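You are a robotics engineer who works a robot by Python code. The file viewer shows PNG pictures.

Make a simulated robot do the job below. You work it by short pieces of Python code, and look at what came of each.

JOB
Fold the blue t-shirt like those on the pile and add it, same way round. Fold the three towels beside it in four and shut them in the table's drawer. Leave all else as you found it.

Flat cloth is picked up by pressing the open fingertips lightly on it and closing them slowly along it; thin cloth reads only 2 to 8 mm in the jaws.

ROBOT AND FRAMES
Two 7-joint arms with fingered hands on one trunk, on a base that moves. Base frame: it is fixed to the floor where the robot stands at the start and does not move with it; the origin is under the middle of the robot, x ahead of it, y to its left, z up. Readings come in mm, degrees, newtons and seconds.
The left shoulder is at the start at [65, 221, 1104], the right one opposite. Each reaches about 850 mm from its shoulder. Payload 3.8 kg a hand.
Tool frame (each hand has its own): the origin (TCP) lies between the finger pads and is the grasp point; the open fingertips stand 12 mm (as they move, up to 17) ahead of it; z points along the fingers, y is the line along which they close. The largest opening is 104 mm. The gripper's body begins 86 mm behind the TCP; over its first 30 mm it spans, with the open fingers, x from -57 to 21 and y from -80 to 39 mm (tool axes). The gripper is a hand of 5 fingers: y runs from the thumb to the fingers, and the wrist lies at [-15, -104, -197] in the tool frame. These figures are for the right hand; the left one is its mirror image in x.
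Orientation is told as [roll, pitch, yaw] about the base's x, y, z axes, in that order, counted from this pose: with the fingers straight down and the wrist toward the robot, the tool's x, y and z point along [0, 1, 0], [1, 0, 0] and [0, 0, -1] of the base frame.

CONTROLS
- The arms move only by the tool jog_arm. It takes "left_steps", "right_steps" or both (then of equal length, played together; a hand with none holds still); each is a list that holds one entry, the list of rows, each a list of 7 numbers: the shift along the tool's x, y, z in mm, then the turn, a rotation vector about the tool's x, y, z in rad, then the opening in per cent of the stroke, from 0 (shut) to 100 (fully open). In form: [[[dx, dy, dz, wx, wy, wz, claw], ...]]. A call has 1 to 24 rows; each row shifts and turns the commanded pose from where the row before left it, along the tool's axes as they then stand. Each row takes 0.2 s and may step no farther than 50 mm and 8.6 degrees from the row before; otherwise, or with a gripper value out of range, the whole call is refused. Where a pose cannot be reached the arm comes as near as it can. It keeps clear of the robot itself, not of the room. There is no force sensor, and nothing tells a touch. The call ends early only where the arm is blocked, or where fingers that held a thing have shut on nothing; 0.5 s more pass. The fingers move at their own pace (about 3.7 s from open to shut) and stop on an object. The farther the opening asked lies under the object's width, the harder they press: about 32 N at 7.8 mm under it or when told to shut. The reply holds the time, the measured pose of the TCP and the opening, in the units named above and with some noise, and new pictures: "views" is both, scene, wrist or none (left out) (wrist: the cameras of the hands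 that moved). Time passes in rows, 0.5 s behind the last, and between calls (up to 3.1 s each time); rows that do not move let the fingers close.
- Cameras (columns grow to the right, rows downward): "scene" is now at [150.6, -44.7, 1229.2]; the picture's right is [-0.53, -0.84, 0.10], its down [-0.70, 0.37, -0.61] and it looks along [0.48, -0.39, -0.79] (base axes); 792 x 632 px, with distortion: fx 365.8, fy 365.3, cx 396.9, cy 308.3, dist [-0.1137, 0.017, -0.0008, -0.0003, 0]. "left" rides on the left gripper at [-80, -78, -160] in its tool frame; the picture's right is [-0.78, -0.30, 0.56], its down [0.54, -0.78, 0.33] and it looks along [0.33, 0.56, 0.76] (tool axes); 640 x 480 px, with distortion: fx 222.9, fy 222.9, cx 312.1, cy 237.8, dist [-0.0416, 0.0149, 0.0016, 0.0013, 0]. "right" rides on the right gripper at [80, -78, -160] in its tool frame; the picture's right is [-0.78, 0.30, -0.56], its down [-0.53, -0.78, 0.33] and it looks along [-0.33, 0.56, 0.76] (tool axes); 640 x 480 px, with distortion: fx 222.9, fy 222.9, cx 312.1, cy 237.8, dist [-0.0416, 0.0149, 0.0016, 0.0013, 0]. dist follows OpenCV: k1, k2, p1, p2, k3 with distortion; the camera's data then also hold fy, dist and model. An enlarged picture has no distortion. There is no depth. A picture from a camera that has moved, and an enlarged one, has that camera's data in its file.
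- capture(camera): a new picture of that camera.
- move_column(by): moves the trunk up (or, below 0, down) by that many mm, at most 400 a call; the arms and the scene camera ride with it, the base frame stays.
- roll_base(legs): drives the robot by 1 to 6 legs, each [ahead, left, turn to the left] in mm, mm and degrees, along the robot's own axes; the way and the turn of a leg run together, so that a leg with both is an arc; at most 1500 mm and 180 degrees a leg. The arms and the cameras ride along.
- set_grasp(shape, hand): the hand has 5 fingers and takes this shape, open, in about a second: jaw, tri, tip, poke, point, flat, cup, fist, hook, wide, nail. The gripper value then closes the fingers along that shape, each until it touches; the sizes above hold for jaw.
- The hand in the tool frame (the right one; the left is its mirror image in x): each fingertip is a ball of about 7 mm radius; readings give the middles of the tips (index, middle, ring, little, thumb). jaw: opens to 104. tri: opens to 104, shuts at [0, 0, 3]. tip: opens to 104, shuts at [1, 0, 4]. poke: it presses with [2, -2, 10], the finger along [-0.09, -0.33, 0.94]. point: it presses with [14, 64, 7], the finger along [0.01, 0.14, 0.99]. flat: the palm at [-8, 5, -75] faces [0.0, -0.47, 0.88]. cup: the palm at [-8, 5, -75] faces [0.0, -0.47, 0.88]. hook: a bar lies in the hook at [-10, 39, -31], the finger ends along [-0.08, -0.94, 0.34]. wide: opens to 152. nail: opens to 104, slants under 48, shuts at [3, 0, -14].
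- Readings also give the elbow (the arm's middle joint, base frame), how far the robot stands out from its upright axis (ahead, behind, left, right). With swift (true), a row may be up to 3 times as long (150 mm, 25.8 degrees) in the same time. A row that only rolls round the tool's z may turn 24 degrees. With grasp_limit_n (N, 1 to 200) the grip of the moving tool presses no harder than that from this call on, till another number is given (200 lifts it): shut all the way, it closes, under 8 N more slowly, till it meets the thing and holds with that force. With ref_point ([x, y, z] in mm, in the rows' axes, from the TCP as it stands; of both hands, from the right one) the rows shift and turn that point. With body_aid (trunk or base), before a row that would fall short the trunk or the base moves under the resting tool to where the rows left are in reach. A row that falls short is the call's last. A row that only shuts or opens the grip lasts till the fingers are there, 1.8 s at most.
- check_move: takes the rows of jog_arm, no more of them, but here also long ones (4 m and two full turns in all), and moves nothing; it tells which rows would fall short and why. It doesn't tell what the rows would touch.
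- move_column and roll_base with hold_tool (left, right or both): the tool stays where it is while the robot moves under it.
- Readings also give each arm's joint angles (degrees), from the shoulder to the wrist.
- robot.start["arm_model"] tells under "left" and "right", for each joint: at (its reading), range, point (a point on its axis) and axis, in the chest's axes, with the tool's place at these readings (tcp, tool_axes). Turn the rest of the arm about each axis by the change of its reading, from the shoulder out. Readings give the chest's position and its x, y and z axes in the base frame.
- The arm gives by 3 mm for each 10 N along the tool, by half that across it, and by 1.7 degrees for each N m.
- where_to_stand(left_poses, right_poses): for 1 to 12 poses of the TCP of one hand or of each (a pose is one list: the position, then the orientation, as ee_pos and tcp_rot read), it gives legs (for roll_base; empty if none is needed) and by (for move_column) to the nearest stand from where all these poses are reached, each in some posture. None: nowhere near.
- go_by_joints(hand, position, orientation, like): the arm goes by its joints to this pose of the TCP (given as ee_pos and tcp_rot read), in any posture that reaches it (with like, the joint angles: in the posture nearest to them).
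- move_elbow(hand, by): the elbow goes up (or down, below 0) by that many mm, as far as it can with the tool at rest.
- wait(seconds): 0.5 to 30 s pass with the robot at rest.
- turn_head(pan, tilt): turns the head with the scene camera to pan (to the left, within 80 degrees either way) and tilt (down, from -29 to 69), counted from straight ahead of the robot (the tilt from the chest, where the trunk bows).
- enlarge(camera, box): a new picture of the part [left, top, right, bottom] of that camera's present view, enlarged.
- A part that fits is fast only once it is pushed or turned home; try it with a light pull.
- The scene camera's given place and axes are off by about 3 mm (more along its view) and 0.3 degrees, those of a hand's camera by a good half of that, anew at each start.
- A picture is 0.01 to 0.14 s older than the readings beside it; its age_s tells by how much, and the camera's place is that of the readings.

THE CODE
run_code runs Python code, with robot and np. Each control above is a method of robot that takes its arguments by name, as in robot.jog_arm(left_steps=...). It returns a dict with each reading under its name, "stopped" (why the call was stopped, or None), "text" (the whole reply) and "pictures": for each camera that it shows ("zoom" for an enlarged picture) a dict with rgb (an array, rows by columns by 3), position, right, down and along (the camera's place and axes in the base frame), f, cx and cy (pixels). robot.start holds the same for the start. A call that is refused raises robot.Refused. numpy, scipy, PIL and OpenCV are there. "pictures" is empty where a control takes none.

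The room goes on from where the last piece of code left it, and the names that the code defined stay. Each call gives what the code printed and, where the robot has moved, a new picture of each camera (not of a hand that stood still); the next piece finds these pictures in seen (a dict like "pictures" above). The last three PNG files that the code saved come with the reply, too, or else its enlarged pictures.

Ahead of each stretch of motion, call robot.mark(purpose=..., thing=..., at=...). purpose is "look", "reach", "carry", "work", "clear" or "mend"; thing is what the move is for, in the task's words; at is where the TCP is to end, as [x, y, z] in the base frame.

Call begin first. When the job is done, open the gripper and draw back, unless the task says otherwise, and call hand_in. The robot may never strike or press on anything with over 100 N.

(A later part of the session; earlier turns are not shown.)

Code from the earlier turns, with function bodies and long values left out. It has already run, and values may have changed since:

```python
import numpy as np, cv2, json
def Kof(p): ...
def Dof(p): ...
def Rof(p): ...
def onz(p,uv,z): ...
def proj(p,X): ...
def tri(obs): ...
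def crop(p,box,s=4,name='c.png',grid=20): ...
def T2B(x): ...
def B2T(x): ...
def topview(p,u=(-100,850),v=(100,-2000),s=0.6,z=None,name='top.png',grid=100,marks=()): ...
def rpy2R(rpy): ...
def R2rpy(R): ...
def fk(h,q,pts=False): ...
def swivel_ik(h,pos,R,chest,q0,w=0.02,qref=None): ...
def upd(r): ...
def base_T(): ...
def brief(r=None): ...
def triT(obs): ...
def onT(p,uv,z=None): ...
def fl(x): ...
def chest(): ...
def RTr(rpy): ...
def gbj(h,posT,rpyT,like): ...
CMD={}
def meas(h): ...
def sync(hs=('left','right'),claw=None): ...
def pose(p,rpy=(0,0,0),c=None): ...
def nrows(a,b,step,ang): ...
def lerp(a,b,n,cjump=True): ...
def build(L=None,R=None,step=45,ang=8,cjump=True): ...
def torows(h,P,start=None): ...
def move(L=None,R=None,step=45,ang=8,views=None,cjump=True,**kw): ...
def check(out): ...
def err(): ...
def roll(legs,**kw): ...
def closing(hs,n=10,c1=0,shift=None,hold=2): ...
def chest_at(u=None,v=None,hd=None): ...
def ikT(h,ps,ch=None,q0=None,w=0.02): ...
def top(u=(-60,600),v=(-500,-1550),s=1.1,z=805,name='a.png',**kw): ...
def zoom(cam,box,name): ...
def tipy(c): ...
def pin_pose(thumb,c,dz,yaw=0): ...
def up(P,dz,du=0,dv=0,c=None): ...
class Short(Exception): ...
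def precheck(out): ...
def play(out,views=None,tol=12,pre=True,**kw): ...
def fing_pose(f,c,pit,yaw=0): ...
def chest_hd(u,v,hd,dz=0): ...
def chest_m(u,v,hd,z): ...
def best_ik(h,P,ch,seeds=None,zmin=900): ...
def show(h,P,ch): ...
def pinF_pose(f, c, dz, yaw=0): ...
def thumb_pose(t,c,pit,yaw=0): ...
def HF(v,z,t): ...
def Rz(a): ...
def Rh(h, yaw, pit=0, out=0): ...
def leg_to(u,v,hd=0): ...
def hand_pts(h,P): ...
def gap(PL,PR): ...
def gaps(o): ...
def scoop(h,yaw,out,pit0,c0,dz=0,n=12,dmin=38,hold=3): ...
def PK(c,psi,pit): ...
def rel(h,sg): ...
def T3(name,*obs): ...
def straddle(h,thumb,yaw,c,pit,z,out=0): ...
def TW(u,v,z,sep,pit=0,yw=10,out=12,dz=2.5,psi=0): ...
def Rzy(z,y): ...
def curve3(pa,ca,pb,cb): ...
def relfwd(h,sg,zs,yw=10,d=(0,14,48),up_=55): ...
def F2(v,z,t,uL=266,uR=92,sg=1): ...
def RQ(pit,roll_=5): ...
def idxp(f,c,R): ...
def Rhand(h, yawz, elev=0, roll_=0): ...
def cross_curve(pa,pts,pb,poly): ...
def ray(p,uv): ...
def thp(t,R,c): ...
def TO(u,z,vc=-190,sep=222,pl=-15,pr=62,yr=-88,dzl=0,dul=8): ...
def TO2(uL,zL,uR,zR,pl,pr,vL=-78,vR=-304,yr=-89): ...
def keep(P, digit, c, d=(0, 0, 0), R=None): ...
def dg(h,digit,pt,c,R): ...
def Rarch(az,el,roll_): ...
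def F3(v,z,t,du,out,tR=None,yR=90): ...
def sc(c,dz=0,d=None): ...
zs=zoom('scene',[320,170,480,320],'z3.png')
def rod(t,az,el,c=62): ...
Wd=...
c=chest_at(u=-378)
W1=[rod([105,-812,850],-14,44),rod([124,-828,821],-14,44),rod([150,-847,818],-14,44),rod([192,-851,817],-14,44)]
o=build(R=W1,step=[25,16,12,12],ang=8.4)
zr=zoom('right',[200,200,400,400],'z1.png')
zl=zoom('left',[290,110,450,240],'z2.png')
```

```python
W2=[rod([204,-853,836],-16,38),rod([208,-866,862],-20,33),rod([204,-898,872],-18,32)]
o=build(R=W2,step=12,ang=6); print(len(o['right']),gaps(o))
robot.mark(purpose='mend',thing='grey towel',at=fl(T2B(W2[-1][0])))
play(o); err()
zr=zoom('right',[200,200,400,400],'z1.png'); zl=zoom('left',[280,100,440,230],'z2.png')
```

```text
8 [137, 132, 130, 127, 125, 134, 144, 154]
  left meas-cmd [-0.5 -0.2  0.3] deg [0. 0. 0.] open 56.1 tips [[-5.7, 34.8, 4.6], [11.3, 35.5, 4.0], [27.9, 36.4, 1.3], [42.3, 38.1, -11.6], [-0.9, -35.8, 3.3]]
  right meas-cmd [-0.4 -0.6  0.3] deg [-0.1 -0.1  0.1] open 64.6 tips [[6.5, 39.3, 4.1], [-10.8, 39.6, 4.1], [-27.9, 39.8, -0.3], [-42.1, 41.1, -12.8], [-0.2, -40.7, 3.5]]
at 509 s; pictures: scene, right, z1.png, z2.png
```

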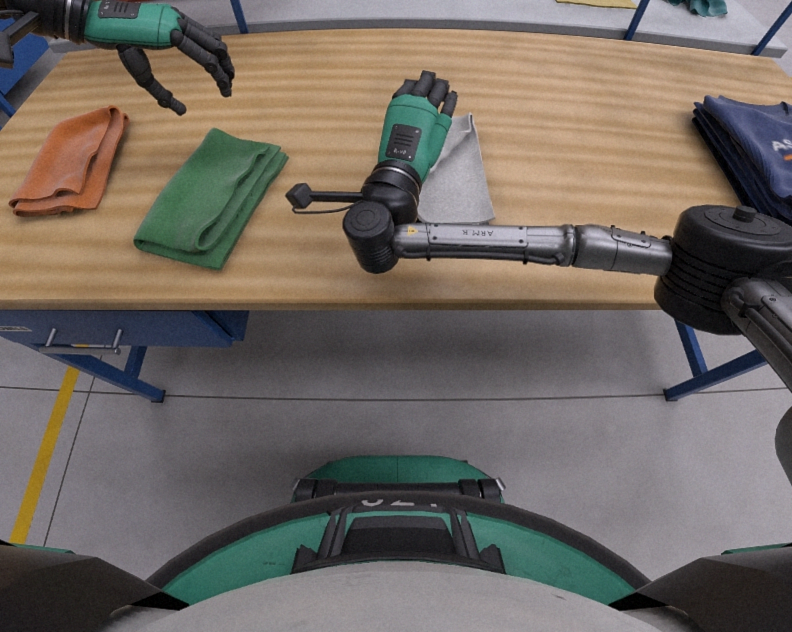

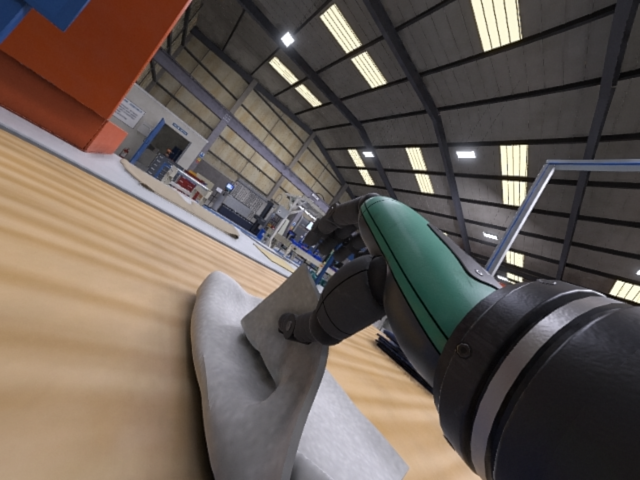

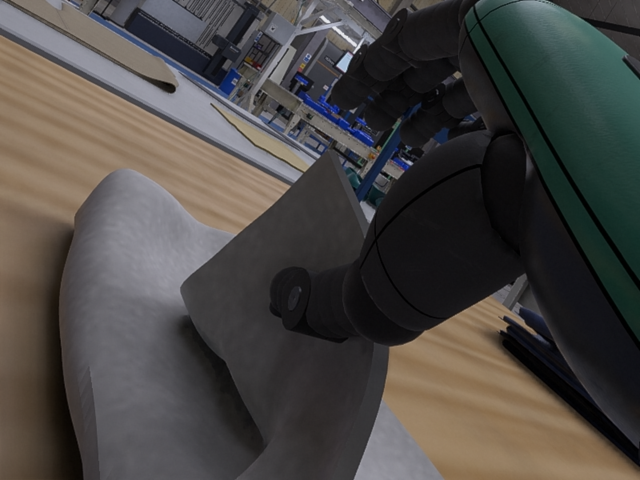

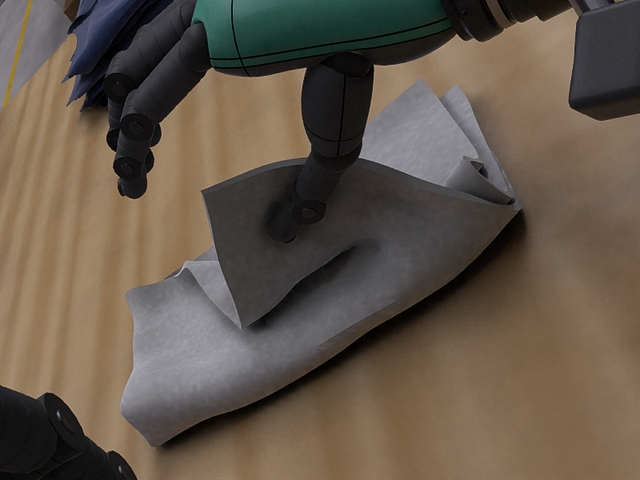

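```python
W3=[rod([206,-935,858],-12,34),rod([198,-985,847],-2,36),rod([190,-1035,846],10,38),rod([185,-1050,900],16,48)]
o=build(R=W3,step=[13,13,14,25],ang=6); print(len(o['right']),precheck(o)[1][:120])
play(o); err()
zr=zoom('right',[80,200,400,470],'z1.png'); zl=zoom('left',[280,100,440,230],'z2.png'); zs=zoom('scene',[360,95,530,250],'z3.png')
```

```text
14 every row is in reach
right fingertips at the last pose, as now bent (base frame): [[403.0, -1085.0, 952.0], [401.0, -11
  left meas-cmd [-0.7 -0.3  0.4] deg [0. 0. 0.] open 56.1 tips [[-5.7, 34.8, 4.6], [11.3, 35.5, 4.0], [27.9, 36.4, 1.3], [42.3, 38.1, -11.6], [-0.9, -35.8, 3.3]]
  right meas-cmd [-0.3 -1.   0.9] deg [-0.1 -0.   0.1] open 64.6 tips [[6.5, 39.3, 4.1], [-10.8, 39.6, 4.1], [-27.9, 39.8, -0.3], [-42.1, 41.1, -12.8], [-0.2, -40.7, 3.5]]
at 512 s; pictures: scene, right, z1.png, z2.png, z3.png
```

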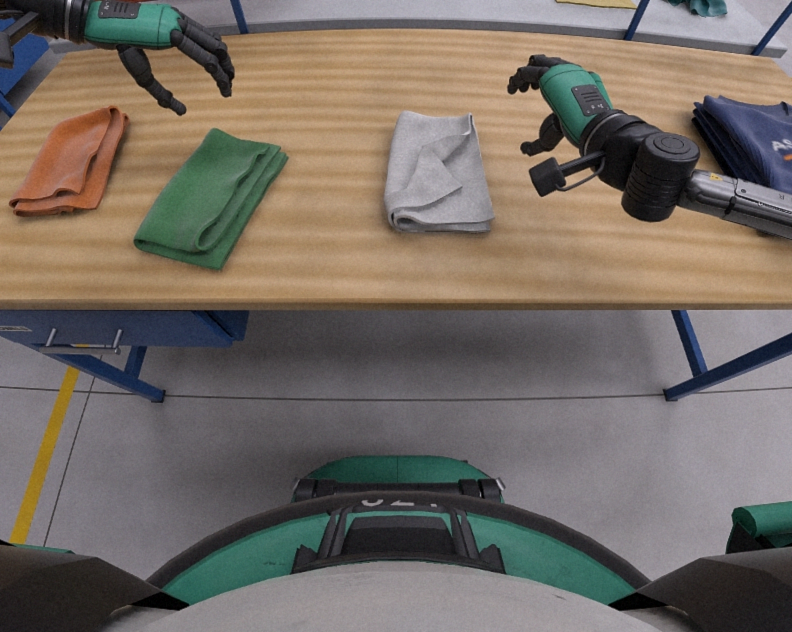

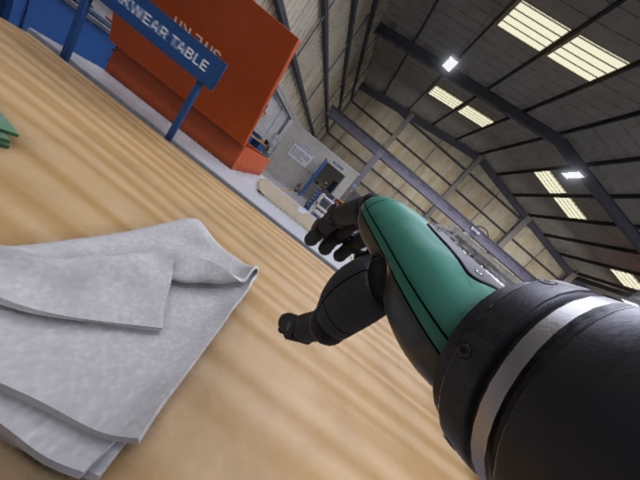

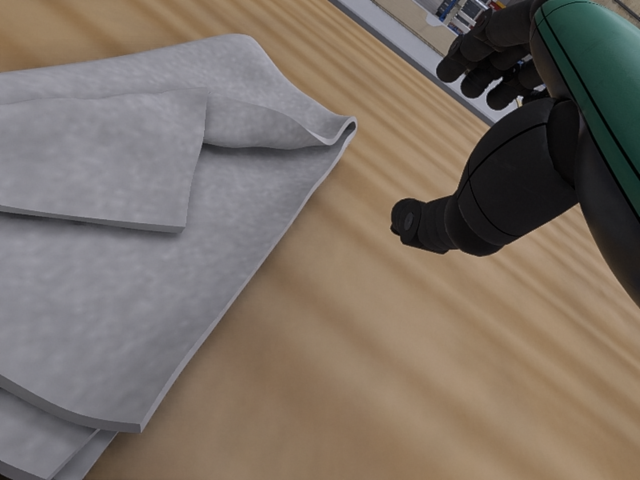

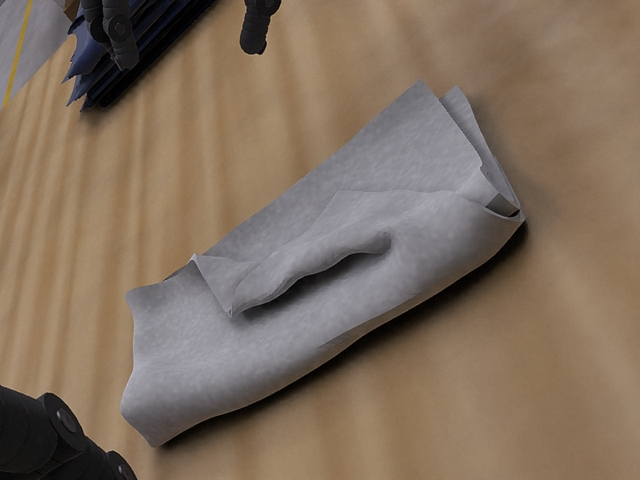

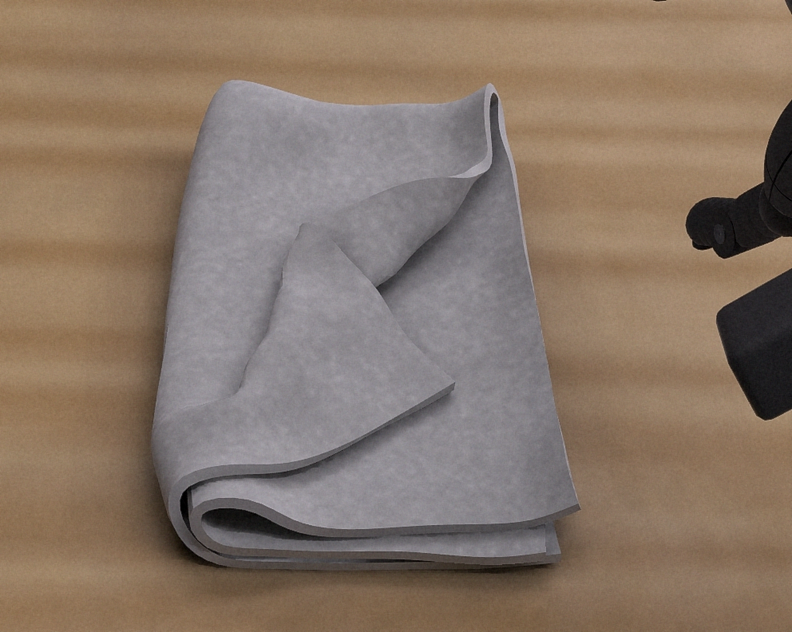

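```python
K=T3('K top',(zs,(455,382)),(zr,(185,228)),(zl,(338,190)))
K=T3('K top',(zs,(455,382)),(zr,(185,228)))
T3('inner corner top',(zs,(579,505)),(zr,(141,425)))
T3('bottom corner',(zs,(561,555)),(zr,(117,432)))
T3('ridge end',(zs,(303,222)),(zr,(206,92)),(zl,(232,316)))
T3('far corner',(zs,(492,85)),(zr,(354,117)),(zl,(128,292)))
T3('far kink',(zs,(475,178)),(zr,(330,144)),(zl,(194,256)))
print('right edge'); curve3(zs,[(425,345),(400,315),(378,288),(335,245)],zr,[(185,228),(193,190),(200,155),(205,125),(206,92)])
print('near edge'); curve3(zs,[(420,402),(370,430),(310,462)],zr,[(185,228),(130,221),(70,214),(0,206)])
zr2=zoom('right',[70,260,200,360],'z1.png')
```

```text
K top [ 179.4 -974.3  831.7] [3.1 1.7 1.6]
K top [ 178.7 -974.1  831.3] [2.4 2.4]
inner corner top [  118.9 -1014.4   828. ] [2.4 2.4]
bottom corner [  125.7 -1012.4   797.6] [7.5 7.5]
ridge end [ 257.7 -916.2  840.6] [2.1 1.6 0.7]
far corner [ 329.7 -997.3  853.6] [3.8 2.5 1.7]
far kink [ 278.7 -992.7  847.6] [5.5 5.8 0.8]
right edge
(425, 345) [190.5 201.9] [ 196.8 -964.3  829.7] [0.1 0.1]
(400, 315) [196.3 173.5] [ 209.4 -954.7  833.3] [0.1 0.1]
(378, 288) [200.9 149.6] [ 220.  -946.1  837.6] [0.1 0.1]
(335, 245) [205.3 115.2] [ 241.  -929.6  840.8] [0.1 0.1]
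near edge
(420, 402) [ 54.4 212.2] [ 128.6 -952.3  866.8] [0. 0.]
(370, 430) [  0. 206.] [ 130.2 -936.1  853.2] [1. 1.]
(310, 462) [  0. 206.] [ 153.9 -917.4  815.4] [3.5 3.5]
at 512 s; pictures: z1.png
```

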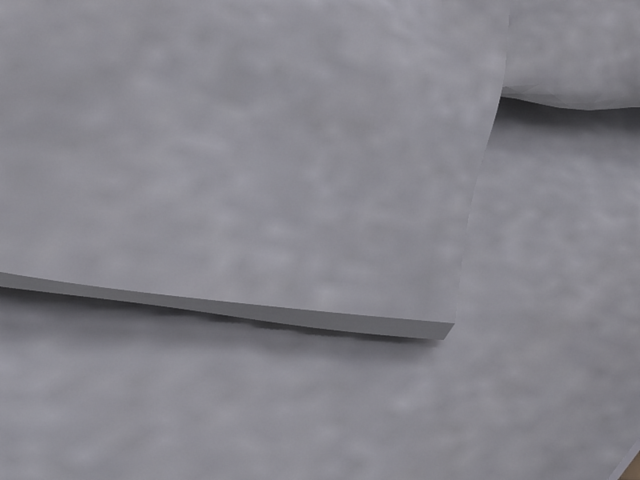

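```python
RP=Rh('left',-40,10,-4)
def lf(pt,c=55): return (np.array(pt,float)-RP@[3,tipy(c),4],RP,c)
WLp=[lf([300,-800,915]),lf([308,-900,868]),lf([308,-903,845]),lf([308,-903,833])]
WRp=[rod([186,-1020,890],14,48),rod([186,-962,862],14,50),rod([186,-957,846],14,50),rod([186,-957,834.5],14,50)]
ch=chest_at(); show('left',WLp[-1],ch); print((WLp[-1][0]+RP@[0,-tipy(55),3]).round())
o=build(L=WLp,R=WRp,step=[36,28,12,5],ang=8.4); print(len(o['left']),gaps(o),precheck(o)[1][:120])
```

```text
left [ 279. -883.  843.] [  4.  10. -40.] margin 32 q [ 87.   9. -74.  53.  66. -66.   1.] elb [ -35. -639. 1048.]
[ 252. -860.  846.]
15 [335, 303, 272, 242, 207, 177, 145, 109, 75, 45, 40, 35, 35, 35, 35] every row is in reach
left fingertips at the last pose, as now bent (base frame): [[506.0, -1000.0, 833.0], [522.0, -992
at 512 s; pictures: scene
```

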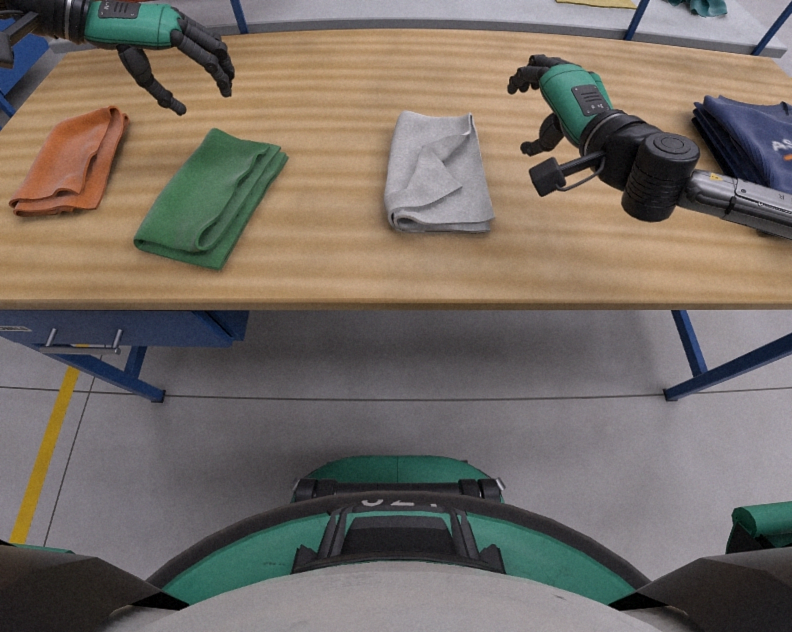

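```python
robot.mark(purpose='mend',thing='grey towel',at=fl(T2B(WRp[-1][0])))
play(o); err()
zr=zoom('right',[200,200,400,400],'z1.png'); zl=zoom('left',[270,170,520,370],'z2.png')
```

```text
left meas-cmd [-0.2 -0.4  0.5] deg [ 0.  -0.1  0.1] open 56.1 tips [[-5.7, 34.8, 4.6], [11.3, 35.5, 4.0], [27.9, 36.4, 1.3], [42.3, 38.1, -11.6], [-0.9, -35.8, 3.3]]
  right meas-cmd [-0.4 -1.  -0.1] deg [ 0.  -0.2 -0.1] open 64.6 tips [[6.5, 39.3, 4.1], [-10.8, 39.6, 4.1], [-27.9, 39.8, -0.3], [-42.1, 41.1, -12.8], [-0.2, -40.7, 3.5]]
at 516 s; pictures: scene, right, left, z1.png, z2.png
```

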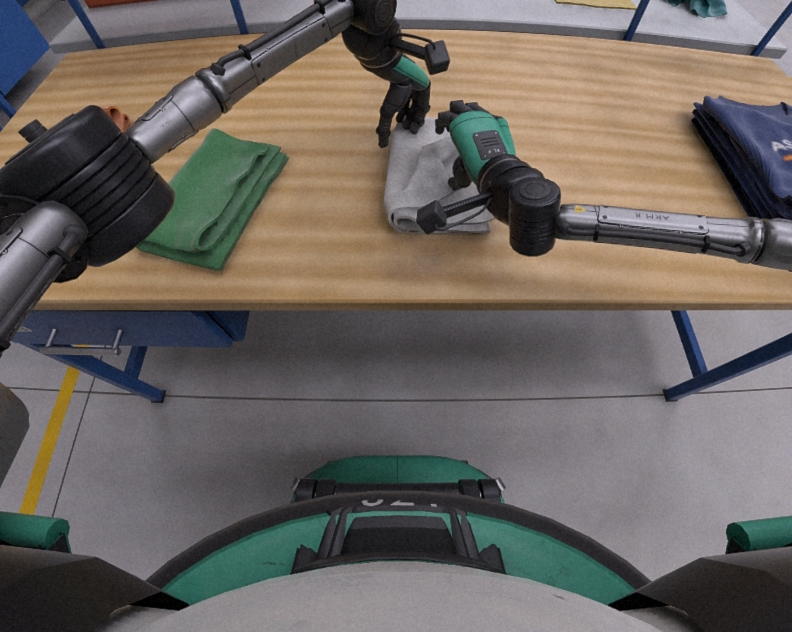

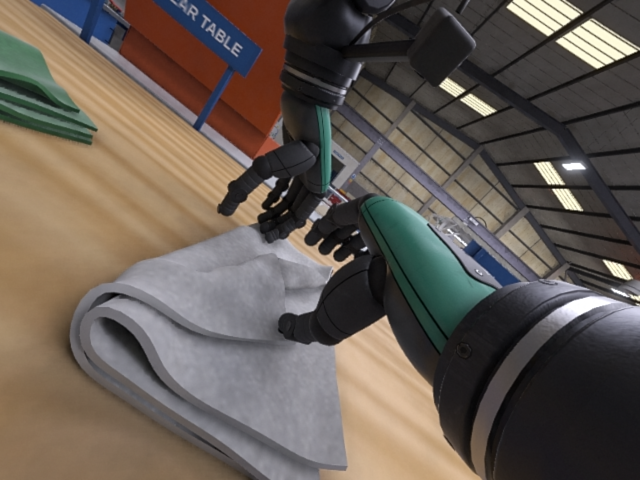

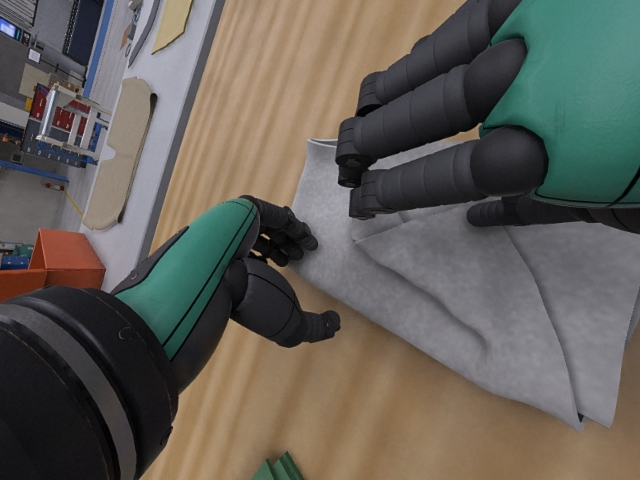

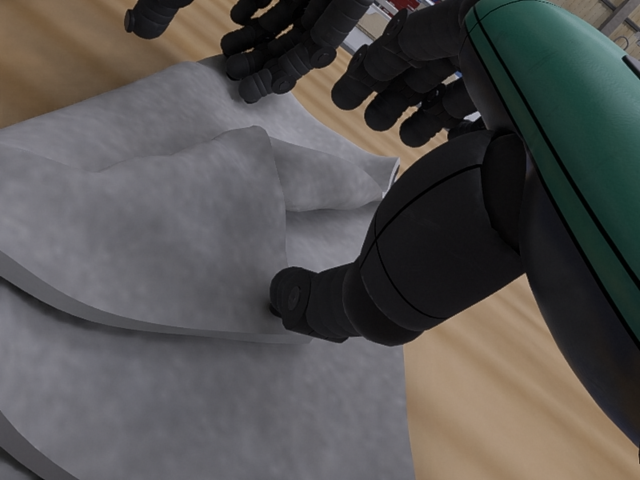

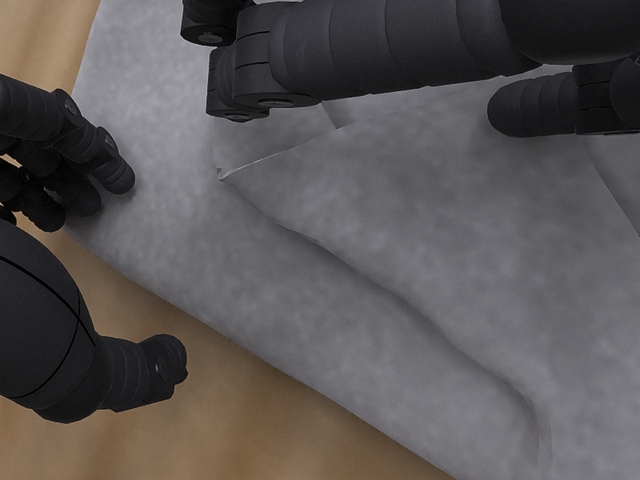

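```python
Lp=lf([308,-903,828.5])
WRd=[rod([186,-955,831.5],14,50),rod([163,-970,831.5],12,50),rod([140,-978,831.5],10,50)]
o=build(L=[Lp,Lp,Lp],R=WRd,step=[3,8,8]); print(len(o['left']))
play(o); err()
zr=zoom('right',[160,180,400,420],'z1.png'); zl=zoom('left',[290,130,640,440],'z2.png')
```

```text
10
  left meas-cmd [ 0.2 -0.4  1. ] deg [ 0.  -0.1  0.1] open 57.5 tips [[-5.7, 34.8, 4.6], [12.2, 35.3, 4.3], [27.9, 36.4, 1.3], [42.3, 38.1, -11.6], [-0.9, -35.8, 3.3]]
  right meas-cmd [-0.9 -1.8  0.8] deg [ 0.2 -0.1  0.2] open 64.9 tips [[6.5, 39.3, 4.1], [-10.8, 39.6, 4.1], [-27.9, 39.8, -0.3], [-42.1, 41.1, -12.8], [-0.2, -40.7, 3.5]]
at 518 s; pictures: scene, right, left, z1.png, z2.png
```

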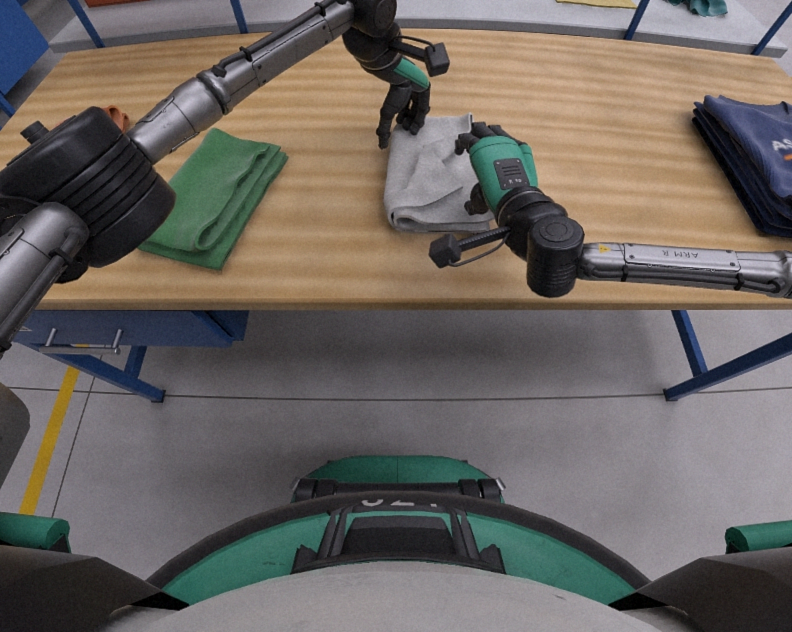

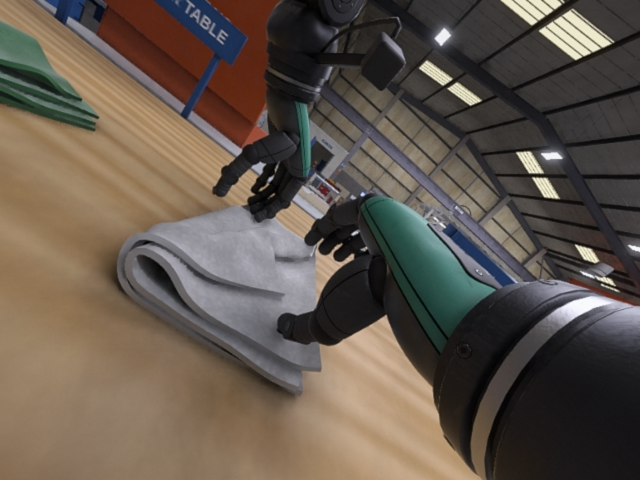

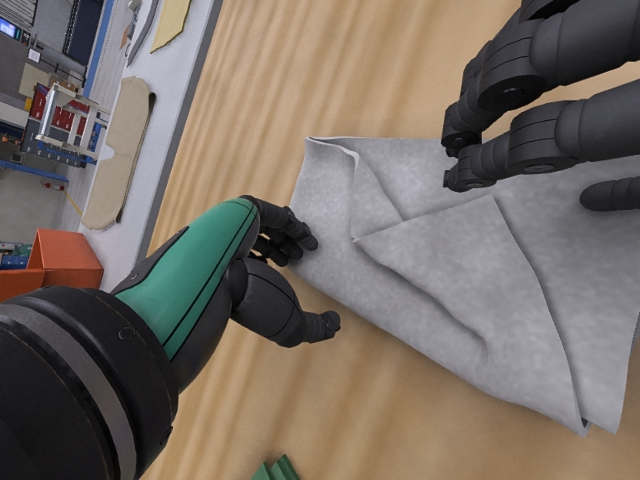

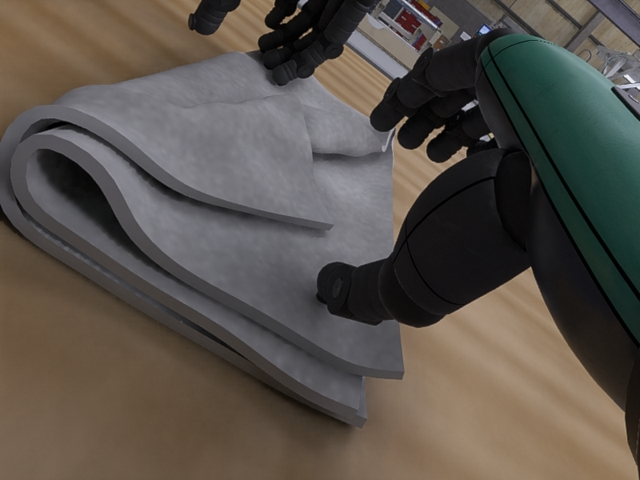

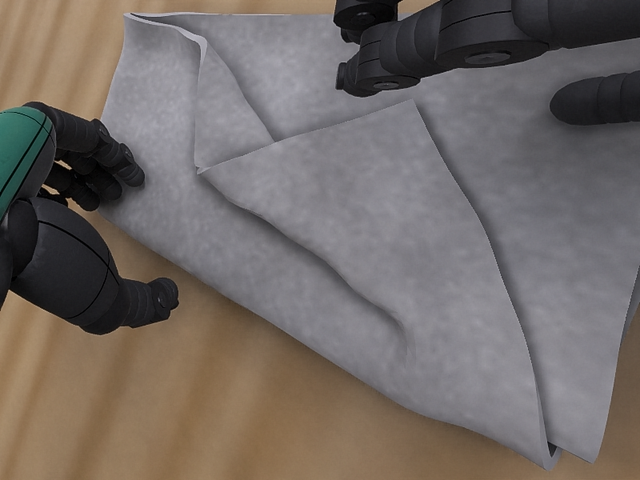

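```python
ps=robot.capture(camera='scene')['pictures']['scene']
print('K now',onT(zl,(414,101),829).round(),onT(zr,(331,225),829).round(),'near edge',[onT(zl,uv,829).round() for uv in ((450,165),(490,235))],'right edge',onT(zl,(340,121),831).round())
def mf(pt,yw,c=50,pit=14): 
    Rr=Rh('right',yw,pit,10); return (np.array(pt,float)-Rr@[-11,tipy(c),4],Rr,c)
a0=CMD['right']
Wm=[up(a0,22,du=-4),mf([178,-945,872],28),mf([183,-940,845],30),mf([183,-940,829.5],30)]
Lp=lf([308,-903,826.5])
o=build(L=[CMD['left']]*3+[Lp],R=Wm,step=[20,25,14,5],ang=8.4); print(len(o['right']),gaps(o),precheck(o)[1][:100])
print([(Wm[-1][0]+Wm[-1][1]@t).round() for t in ([6,33,4],[-28,33,0],[0,-33,3])])
```

```text
K now [ 180. -979.  829.] [ 181. -971.  829.] near edge [array([ 163., -956.,  829.]), array([ 146., -934.,  829.])] right edge [ 203. -966.  831.]
15 [49, 42, 36, 30, 25, 16, 6, -5, -14, -11, -6, -3, -1, 1, 4] every row is in reach
left fingertips at the last pose, as now bent (base frame): [[506.0, -1000.0, 
[array([ 175., -925.,  832.]), array([ 192., -955.,  831.]), array([ 123., -963.,  848.])]
at 518 s; pictures: scene
```

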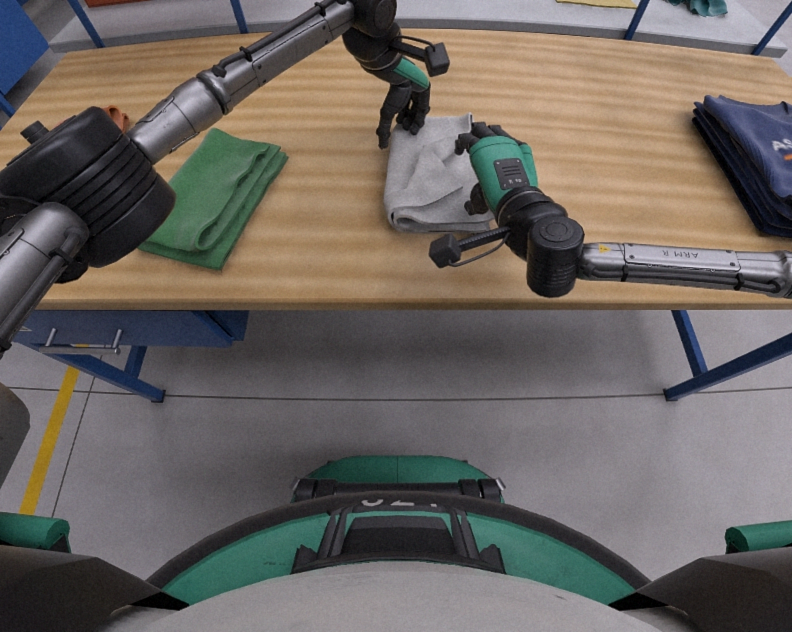

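```python
def mf(pt,yw,c=50,pit=14,out=10): 
    Rr=Rh('right',yw,pit,out); return (np.array(pt,float)-Rr@[-11,tipy(c),4],Rr,c)
for yw,pit,out,c in ((30,7,14,60),(40,7,14,60),(50,7,14,60),(40,5,18,70),(55,7,10,60)):
    P=mf([183,-940,829.5],yw,c,pit,out); Ph=up(P,30)
    print(yw,pit,out,round(gap(Lp,P)),round(gap(Lp,Ph)),[(P[0]+P[1]@t).round() for t in ([6,tipy(c),4],[-28,tipy(c),0],[0,-tipy(c),3])])
```

```text
30 7 14 21 4 [array([ 175., -925.,  834.]), array([ 192., -955.,  829.]), array([ 112., -969.,  842.])]
40 7 14 21 4 [array([ 173., -927.,  834.]), array([ 194., -953.,  829.]), array([ 118., -981.,  842.])]
50 7 14 22 5 [array([ 171., -929.,  834.]), array([ 196., -951.,  829.]), array([ 126., -992.,  842.])]
40 5 18 32 16 [array([ 173., -927.,  835.]), array([ 194., -953.,  828.]), array([ 110., -988.,  841.])]
55 7 10 18 1 [array([ 169., -930.,  832.]), array([ 197., -950.,  830.]), array([ 131., -996.,  842.])]
at 518 s; pictures: none, as the robot has not moved
```

```python
kw=dict(c=68,pit=4,out=16)
Wm=[up(a0,20,du=-4),mf([168,-962,856],32,**kw),mf([183,-941,843],38,**kw),mf([183,-941,830],38,**kw),mf([183,-941,829.5],38,**kw),mf([166,-954,829.5],28,**kw),mf([150,-961,829.5],18,**kw)]
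o=build(L=[CMD['left']]*3+[Lp]*4,R=Wm,step=[20,25,14,5,3,7,7],ang=8.4); g_=gaps(o); print(len(o['right']),g_,precheck(o)[1][:100])
if min(g_)>10:
    play(o); err()
    zr=zoom('right',[160,180,400,420],'z1.png'); zl=zoom('left',[290,130,640,440],'z2.png')
```

```text
21 [50, 43, 44, 44, 45, 46, 46, 43, 40, 32, 25, 27, 29, 31, 32, 36, 41, 46, 50, 54, 58] every row is in reach
left fingertips at the last pose, as now bent (base frame): [[506.0, -1000.0, 
  left meas-cmd [-0.  -0.2  0.8] deg [ 0.  -0.1  0.1] open 57.5 tips [[-5.7, 34.8, 4.6], [11.8, 36.3, 3.8], [27.9, 36.4, 1.3], [42.3, 38.1, -11.6], [-0.9, -35.8, 3.3]]
  right meas-cmd [-0.  -2.1  0.3] deg [-0.1 -0.1  0.1] open 70.7 tips [[6.8, 42.2, 4.3], [-11.4, 42.4, 4.0], [-28.1, 42.9, -0.8], [-42.1, 41.1, -12.8], [0.3, -43.3, 2.8]]
at 523 s; pictures: scene, right, z1.png, z2.png
```

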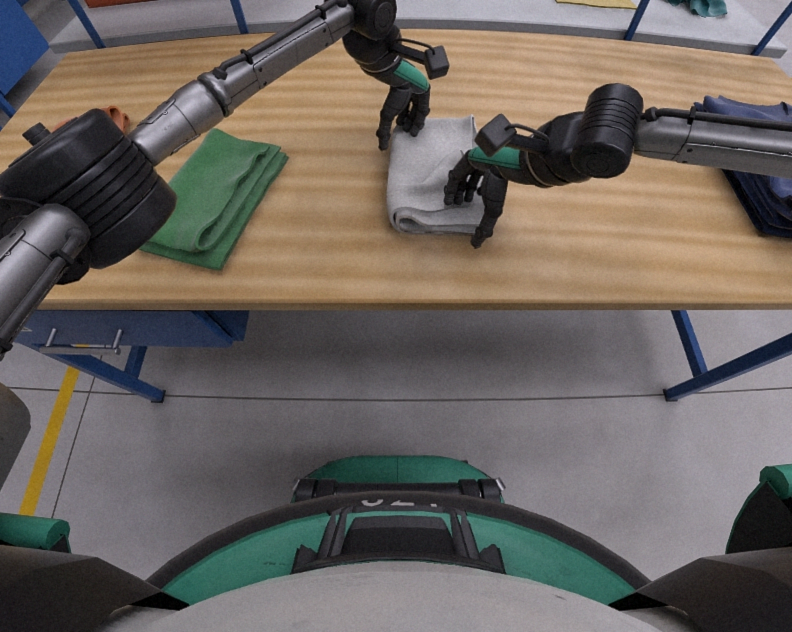

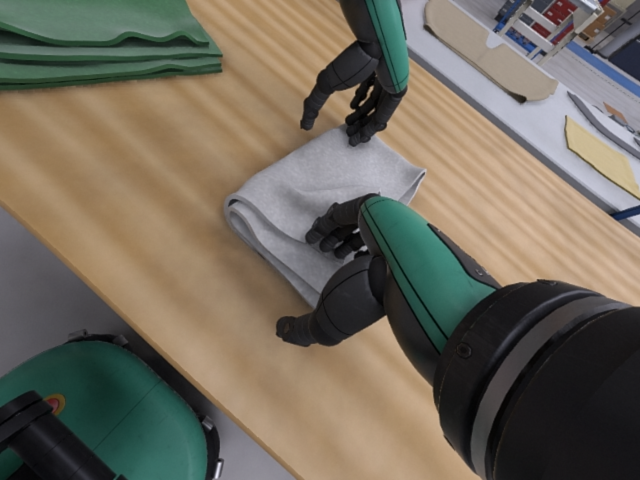

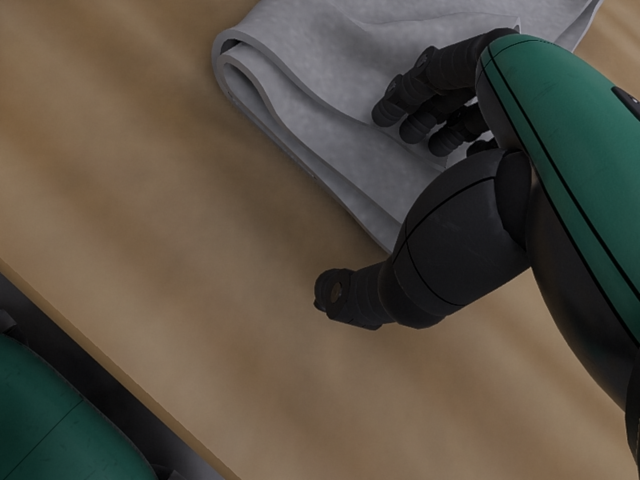

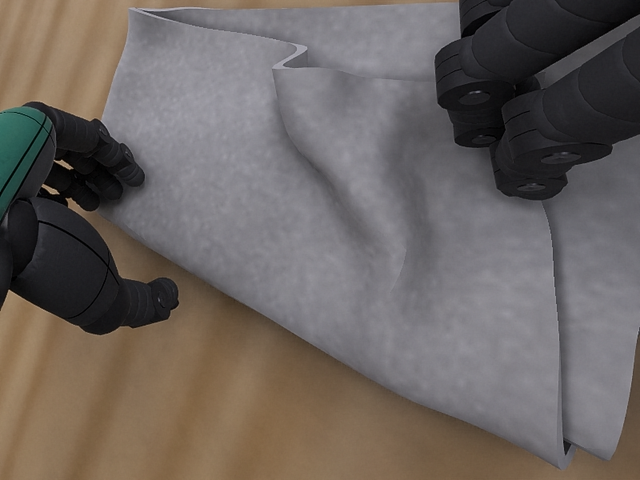

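```python
Wm=[mf([137,-966,829],11,**kw),mf([124,-970,829],5,**kw)]
o=build(R=Wm,step=6,ang=8.4); play(o); err()
zr=zoom('right',[160,120,440,400],'z1.png'); zl=zoom('left',[290,130,640,440],'z2.png')
```

```text
left meas-cmd [-0.1 -0.3  0.8] deg [ 0.  -0.1  0.1] open 57.5 tips [[-5.7, 34.8, 4.6], [11.6, 35.9, 3.4], [27.9, 36.4, 1.3], [42.3, 38.1, -11.6], [-0.9, -35.8, 3.3]]
  right meas-cmd [-0.1 -1.9  0.9] deg [ 0.1 -0.1 -0.2] open 71.1 tips [[6.8, 42.2, 4.3], [-11.4, 42.4, 4.0], [-28.3, 42.9, 1.5], [-42.1, 41.1, -12.8], [0.3, -43.3, 2.8]]
at 524 s; pictures: scene, right, z1.png, z2.png
```

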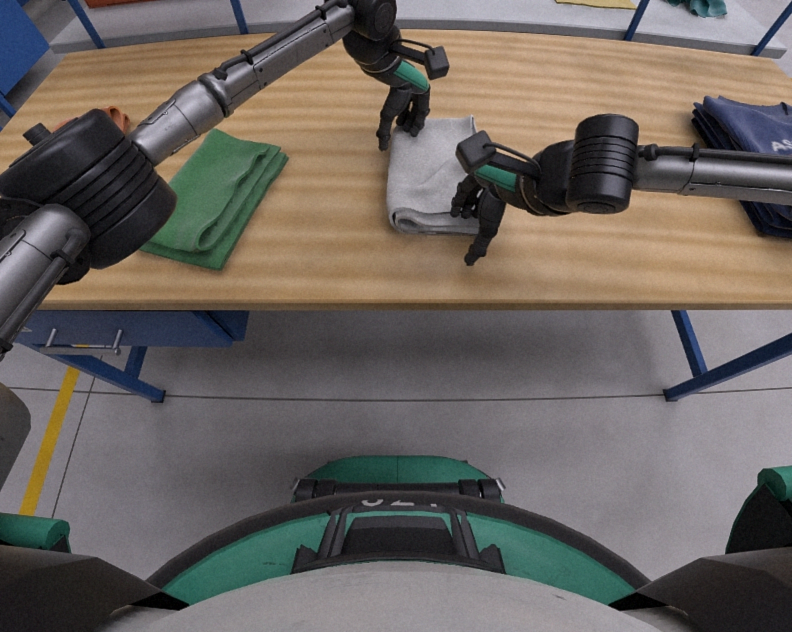

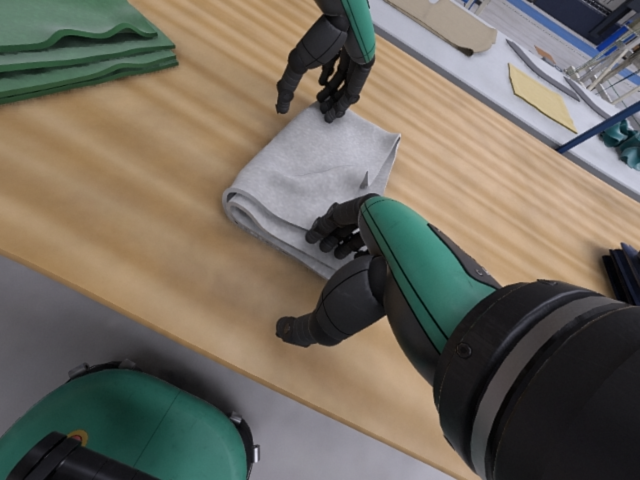

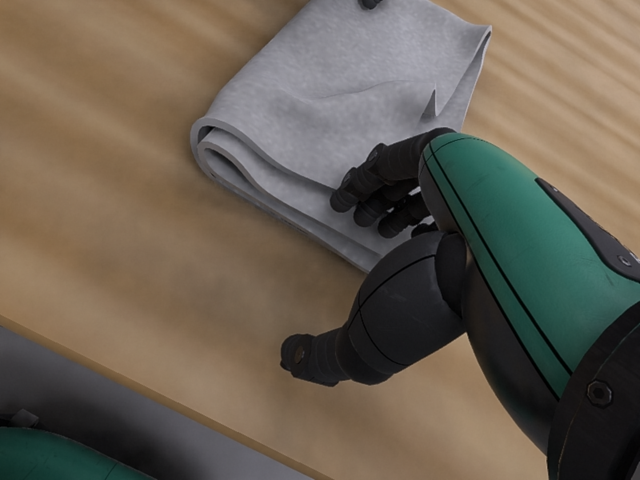

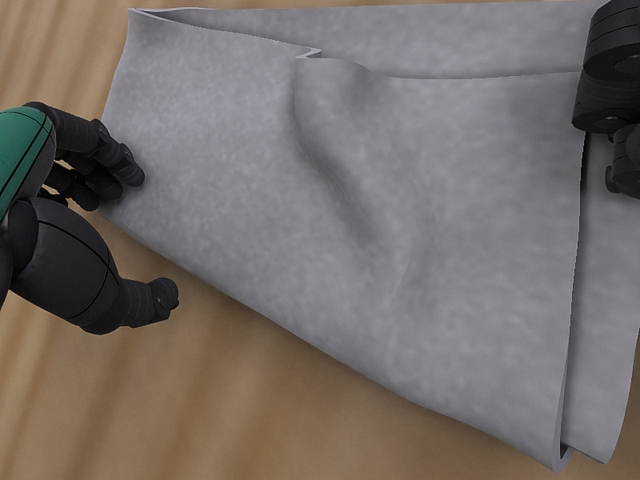

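```python
print('corner',onT(zl,(580,72),828).round(),'near',onT(zl,(578,250),828).round(),'Z',onT(zl,(310,54),836).round(),'inner right edge',onT(zl,(450,5),824).round())
Wm=[mf([128,-966,848],8,**kw),mf([178,-950,849],22,**kw),mf([181,-950,838],22,**kw),mf([181,-950,827],22,**kw),mf([166,-962,827],16,**kw),mf([150,-973,827],10,**kw)]
o=build(R=Wm,step=[12,20,11,4,6,6],ang=8.4); g_=gaps(o); print(len(o['right']),min(g_))
if min(g_)>10:
    play(o); err()
    zr=zoom('right',[160,120,440,400],'z1.png'); zl=zoom('left',[290,130,640,440],'z2.png')
```

```text
corner [ 139. -996.  828.] near [ 126. -937.  828.] Z [ 223. -992.  836.] inner right edge [  179. -1023.   824.]
16 27
  left meas-cmd [-0.1 -0.3  0.8] deg [ 0.  -0.1  0.1] open 57.1 tips [[-5.7, 34.8, 4.6], [10.1, 35.9, 4.3], [27.9, 36.4, 1.3], [42.3, 38.1, -11.6], [-0.9, -35.8, 3.3]]
  right meas-cmd [-0.2 -1.9  1.4] deg [ 0.1 -0.4 -0.1] open 70.7 tips [[6.8, 42.2, 4.3], [-11.5, 42.3, 4.0], [-27.2, 41.4, 0.2], [-42.1, 41.1, -12.8], [0.3, -43.3, 2.8]]
at 528 s; pictures: scene, right, z1.png, z2.png
```

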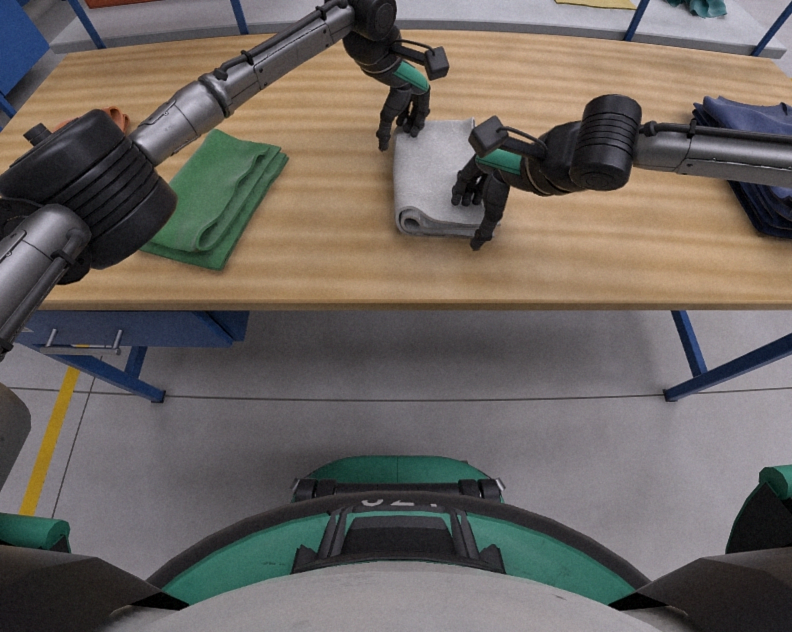

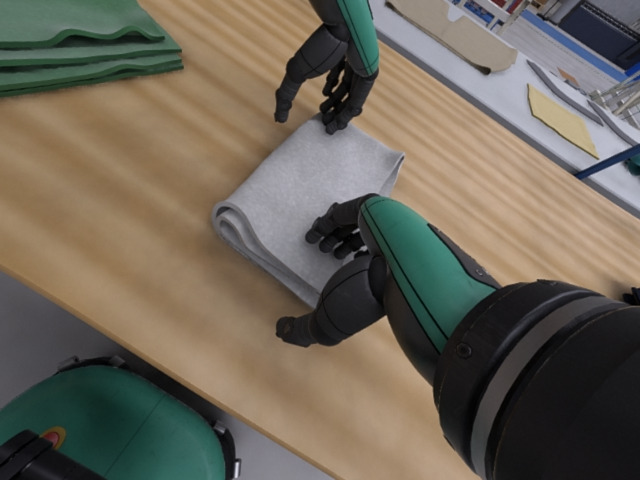

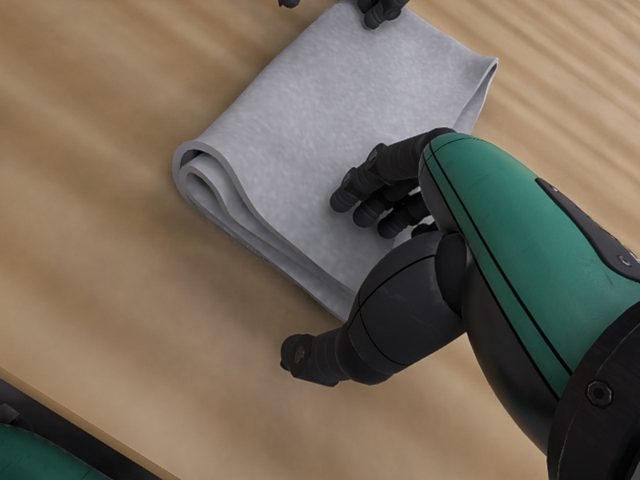

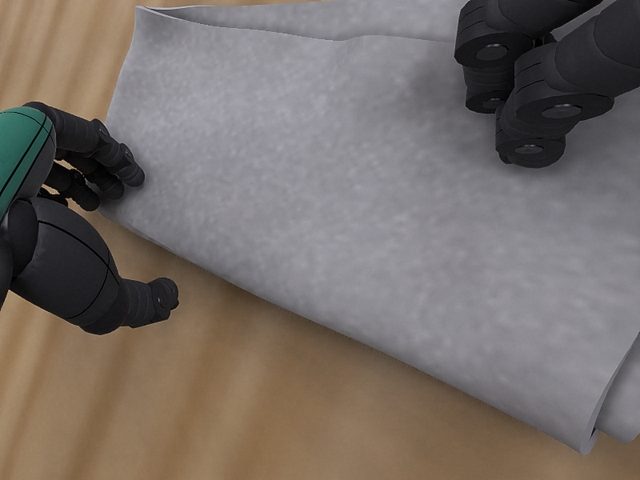

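```python
PL,PR=CMD['left'],CMD['right']
L=[up(PL,28),pose([275,-790,925],Rh('left',-85,-14,-6),52)]
R=[up(PR,30),pose([60,-1010,925],Rh('right',8,0,4),60)]
o=build(L=L,R=R,step=[15,34],ang=8.4); print(len(o['right']),min(gaps(o)))
robot.mark(purpose='clear',thing='grey towel',at=fl(T2B(L[-1][0])))
play(o); brief()
p=top(u=(-20,480),v=(-100,-1100),s=1.1,z=822,grid=50); zs=zoom('scene',[360,95,530,250],'z3.png'); zh=zoom('scene',[0,295,260,400],'z1.png')
```

```text
9 66
t 530.4 stopped None base(T) [-385.1 -880.     0.3] chest z 1117.8
  left T [ 275.  -790.3  925.5] rpyT [  6.3 -14.2 -85.1] open 53.7 q [ 80.  24. -49.  55.  99. -76. -67.] elb [ -57. -555. 1032.]
  right T [   60.3 -1011.9   925. ] rpyT [ 4.  -0.2  7.9] open 62.2 q [ 122.   65. -110.  137.   62.  -65.   73.] elb [ -179. -1351.  1156.]
at 530 s; pictures: scene, right, left, a.png, z3.png, z1.png
```

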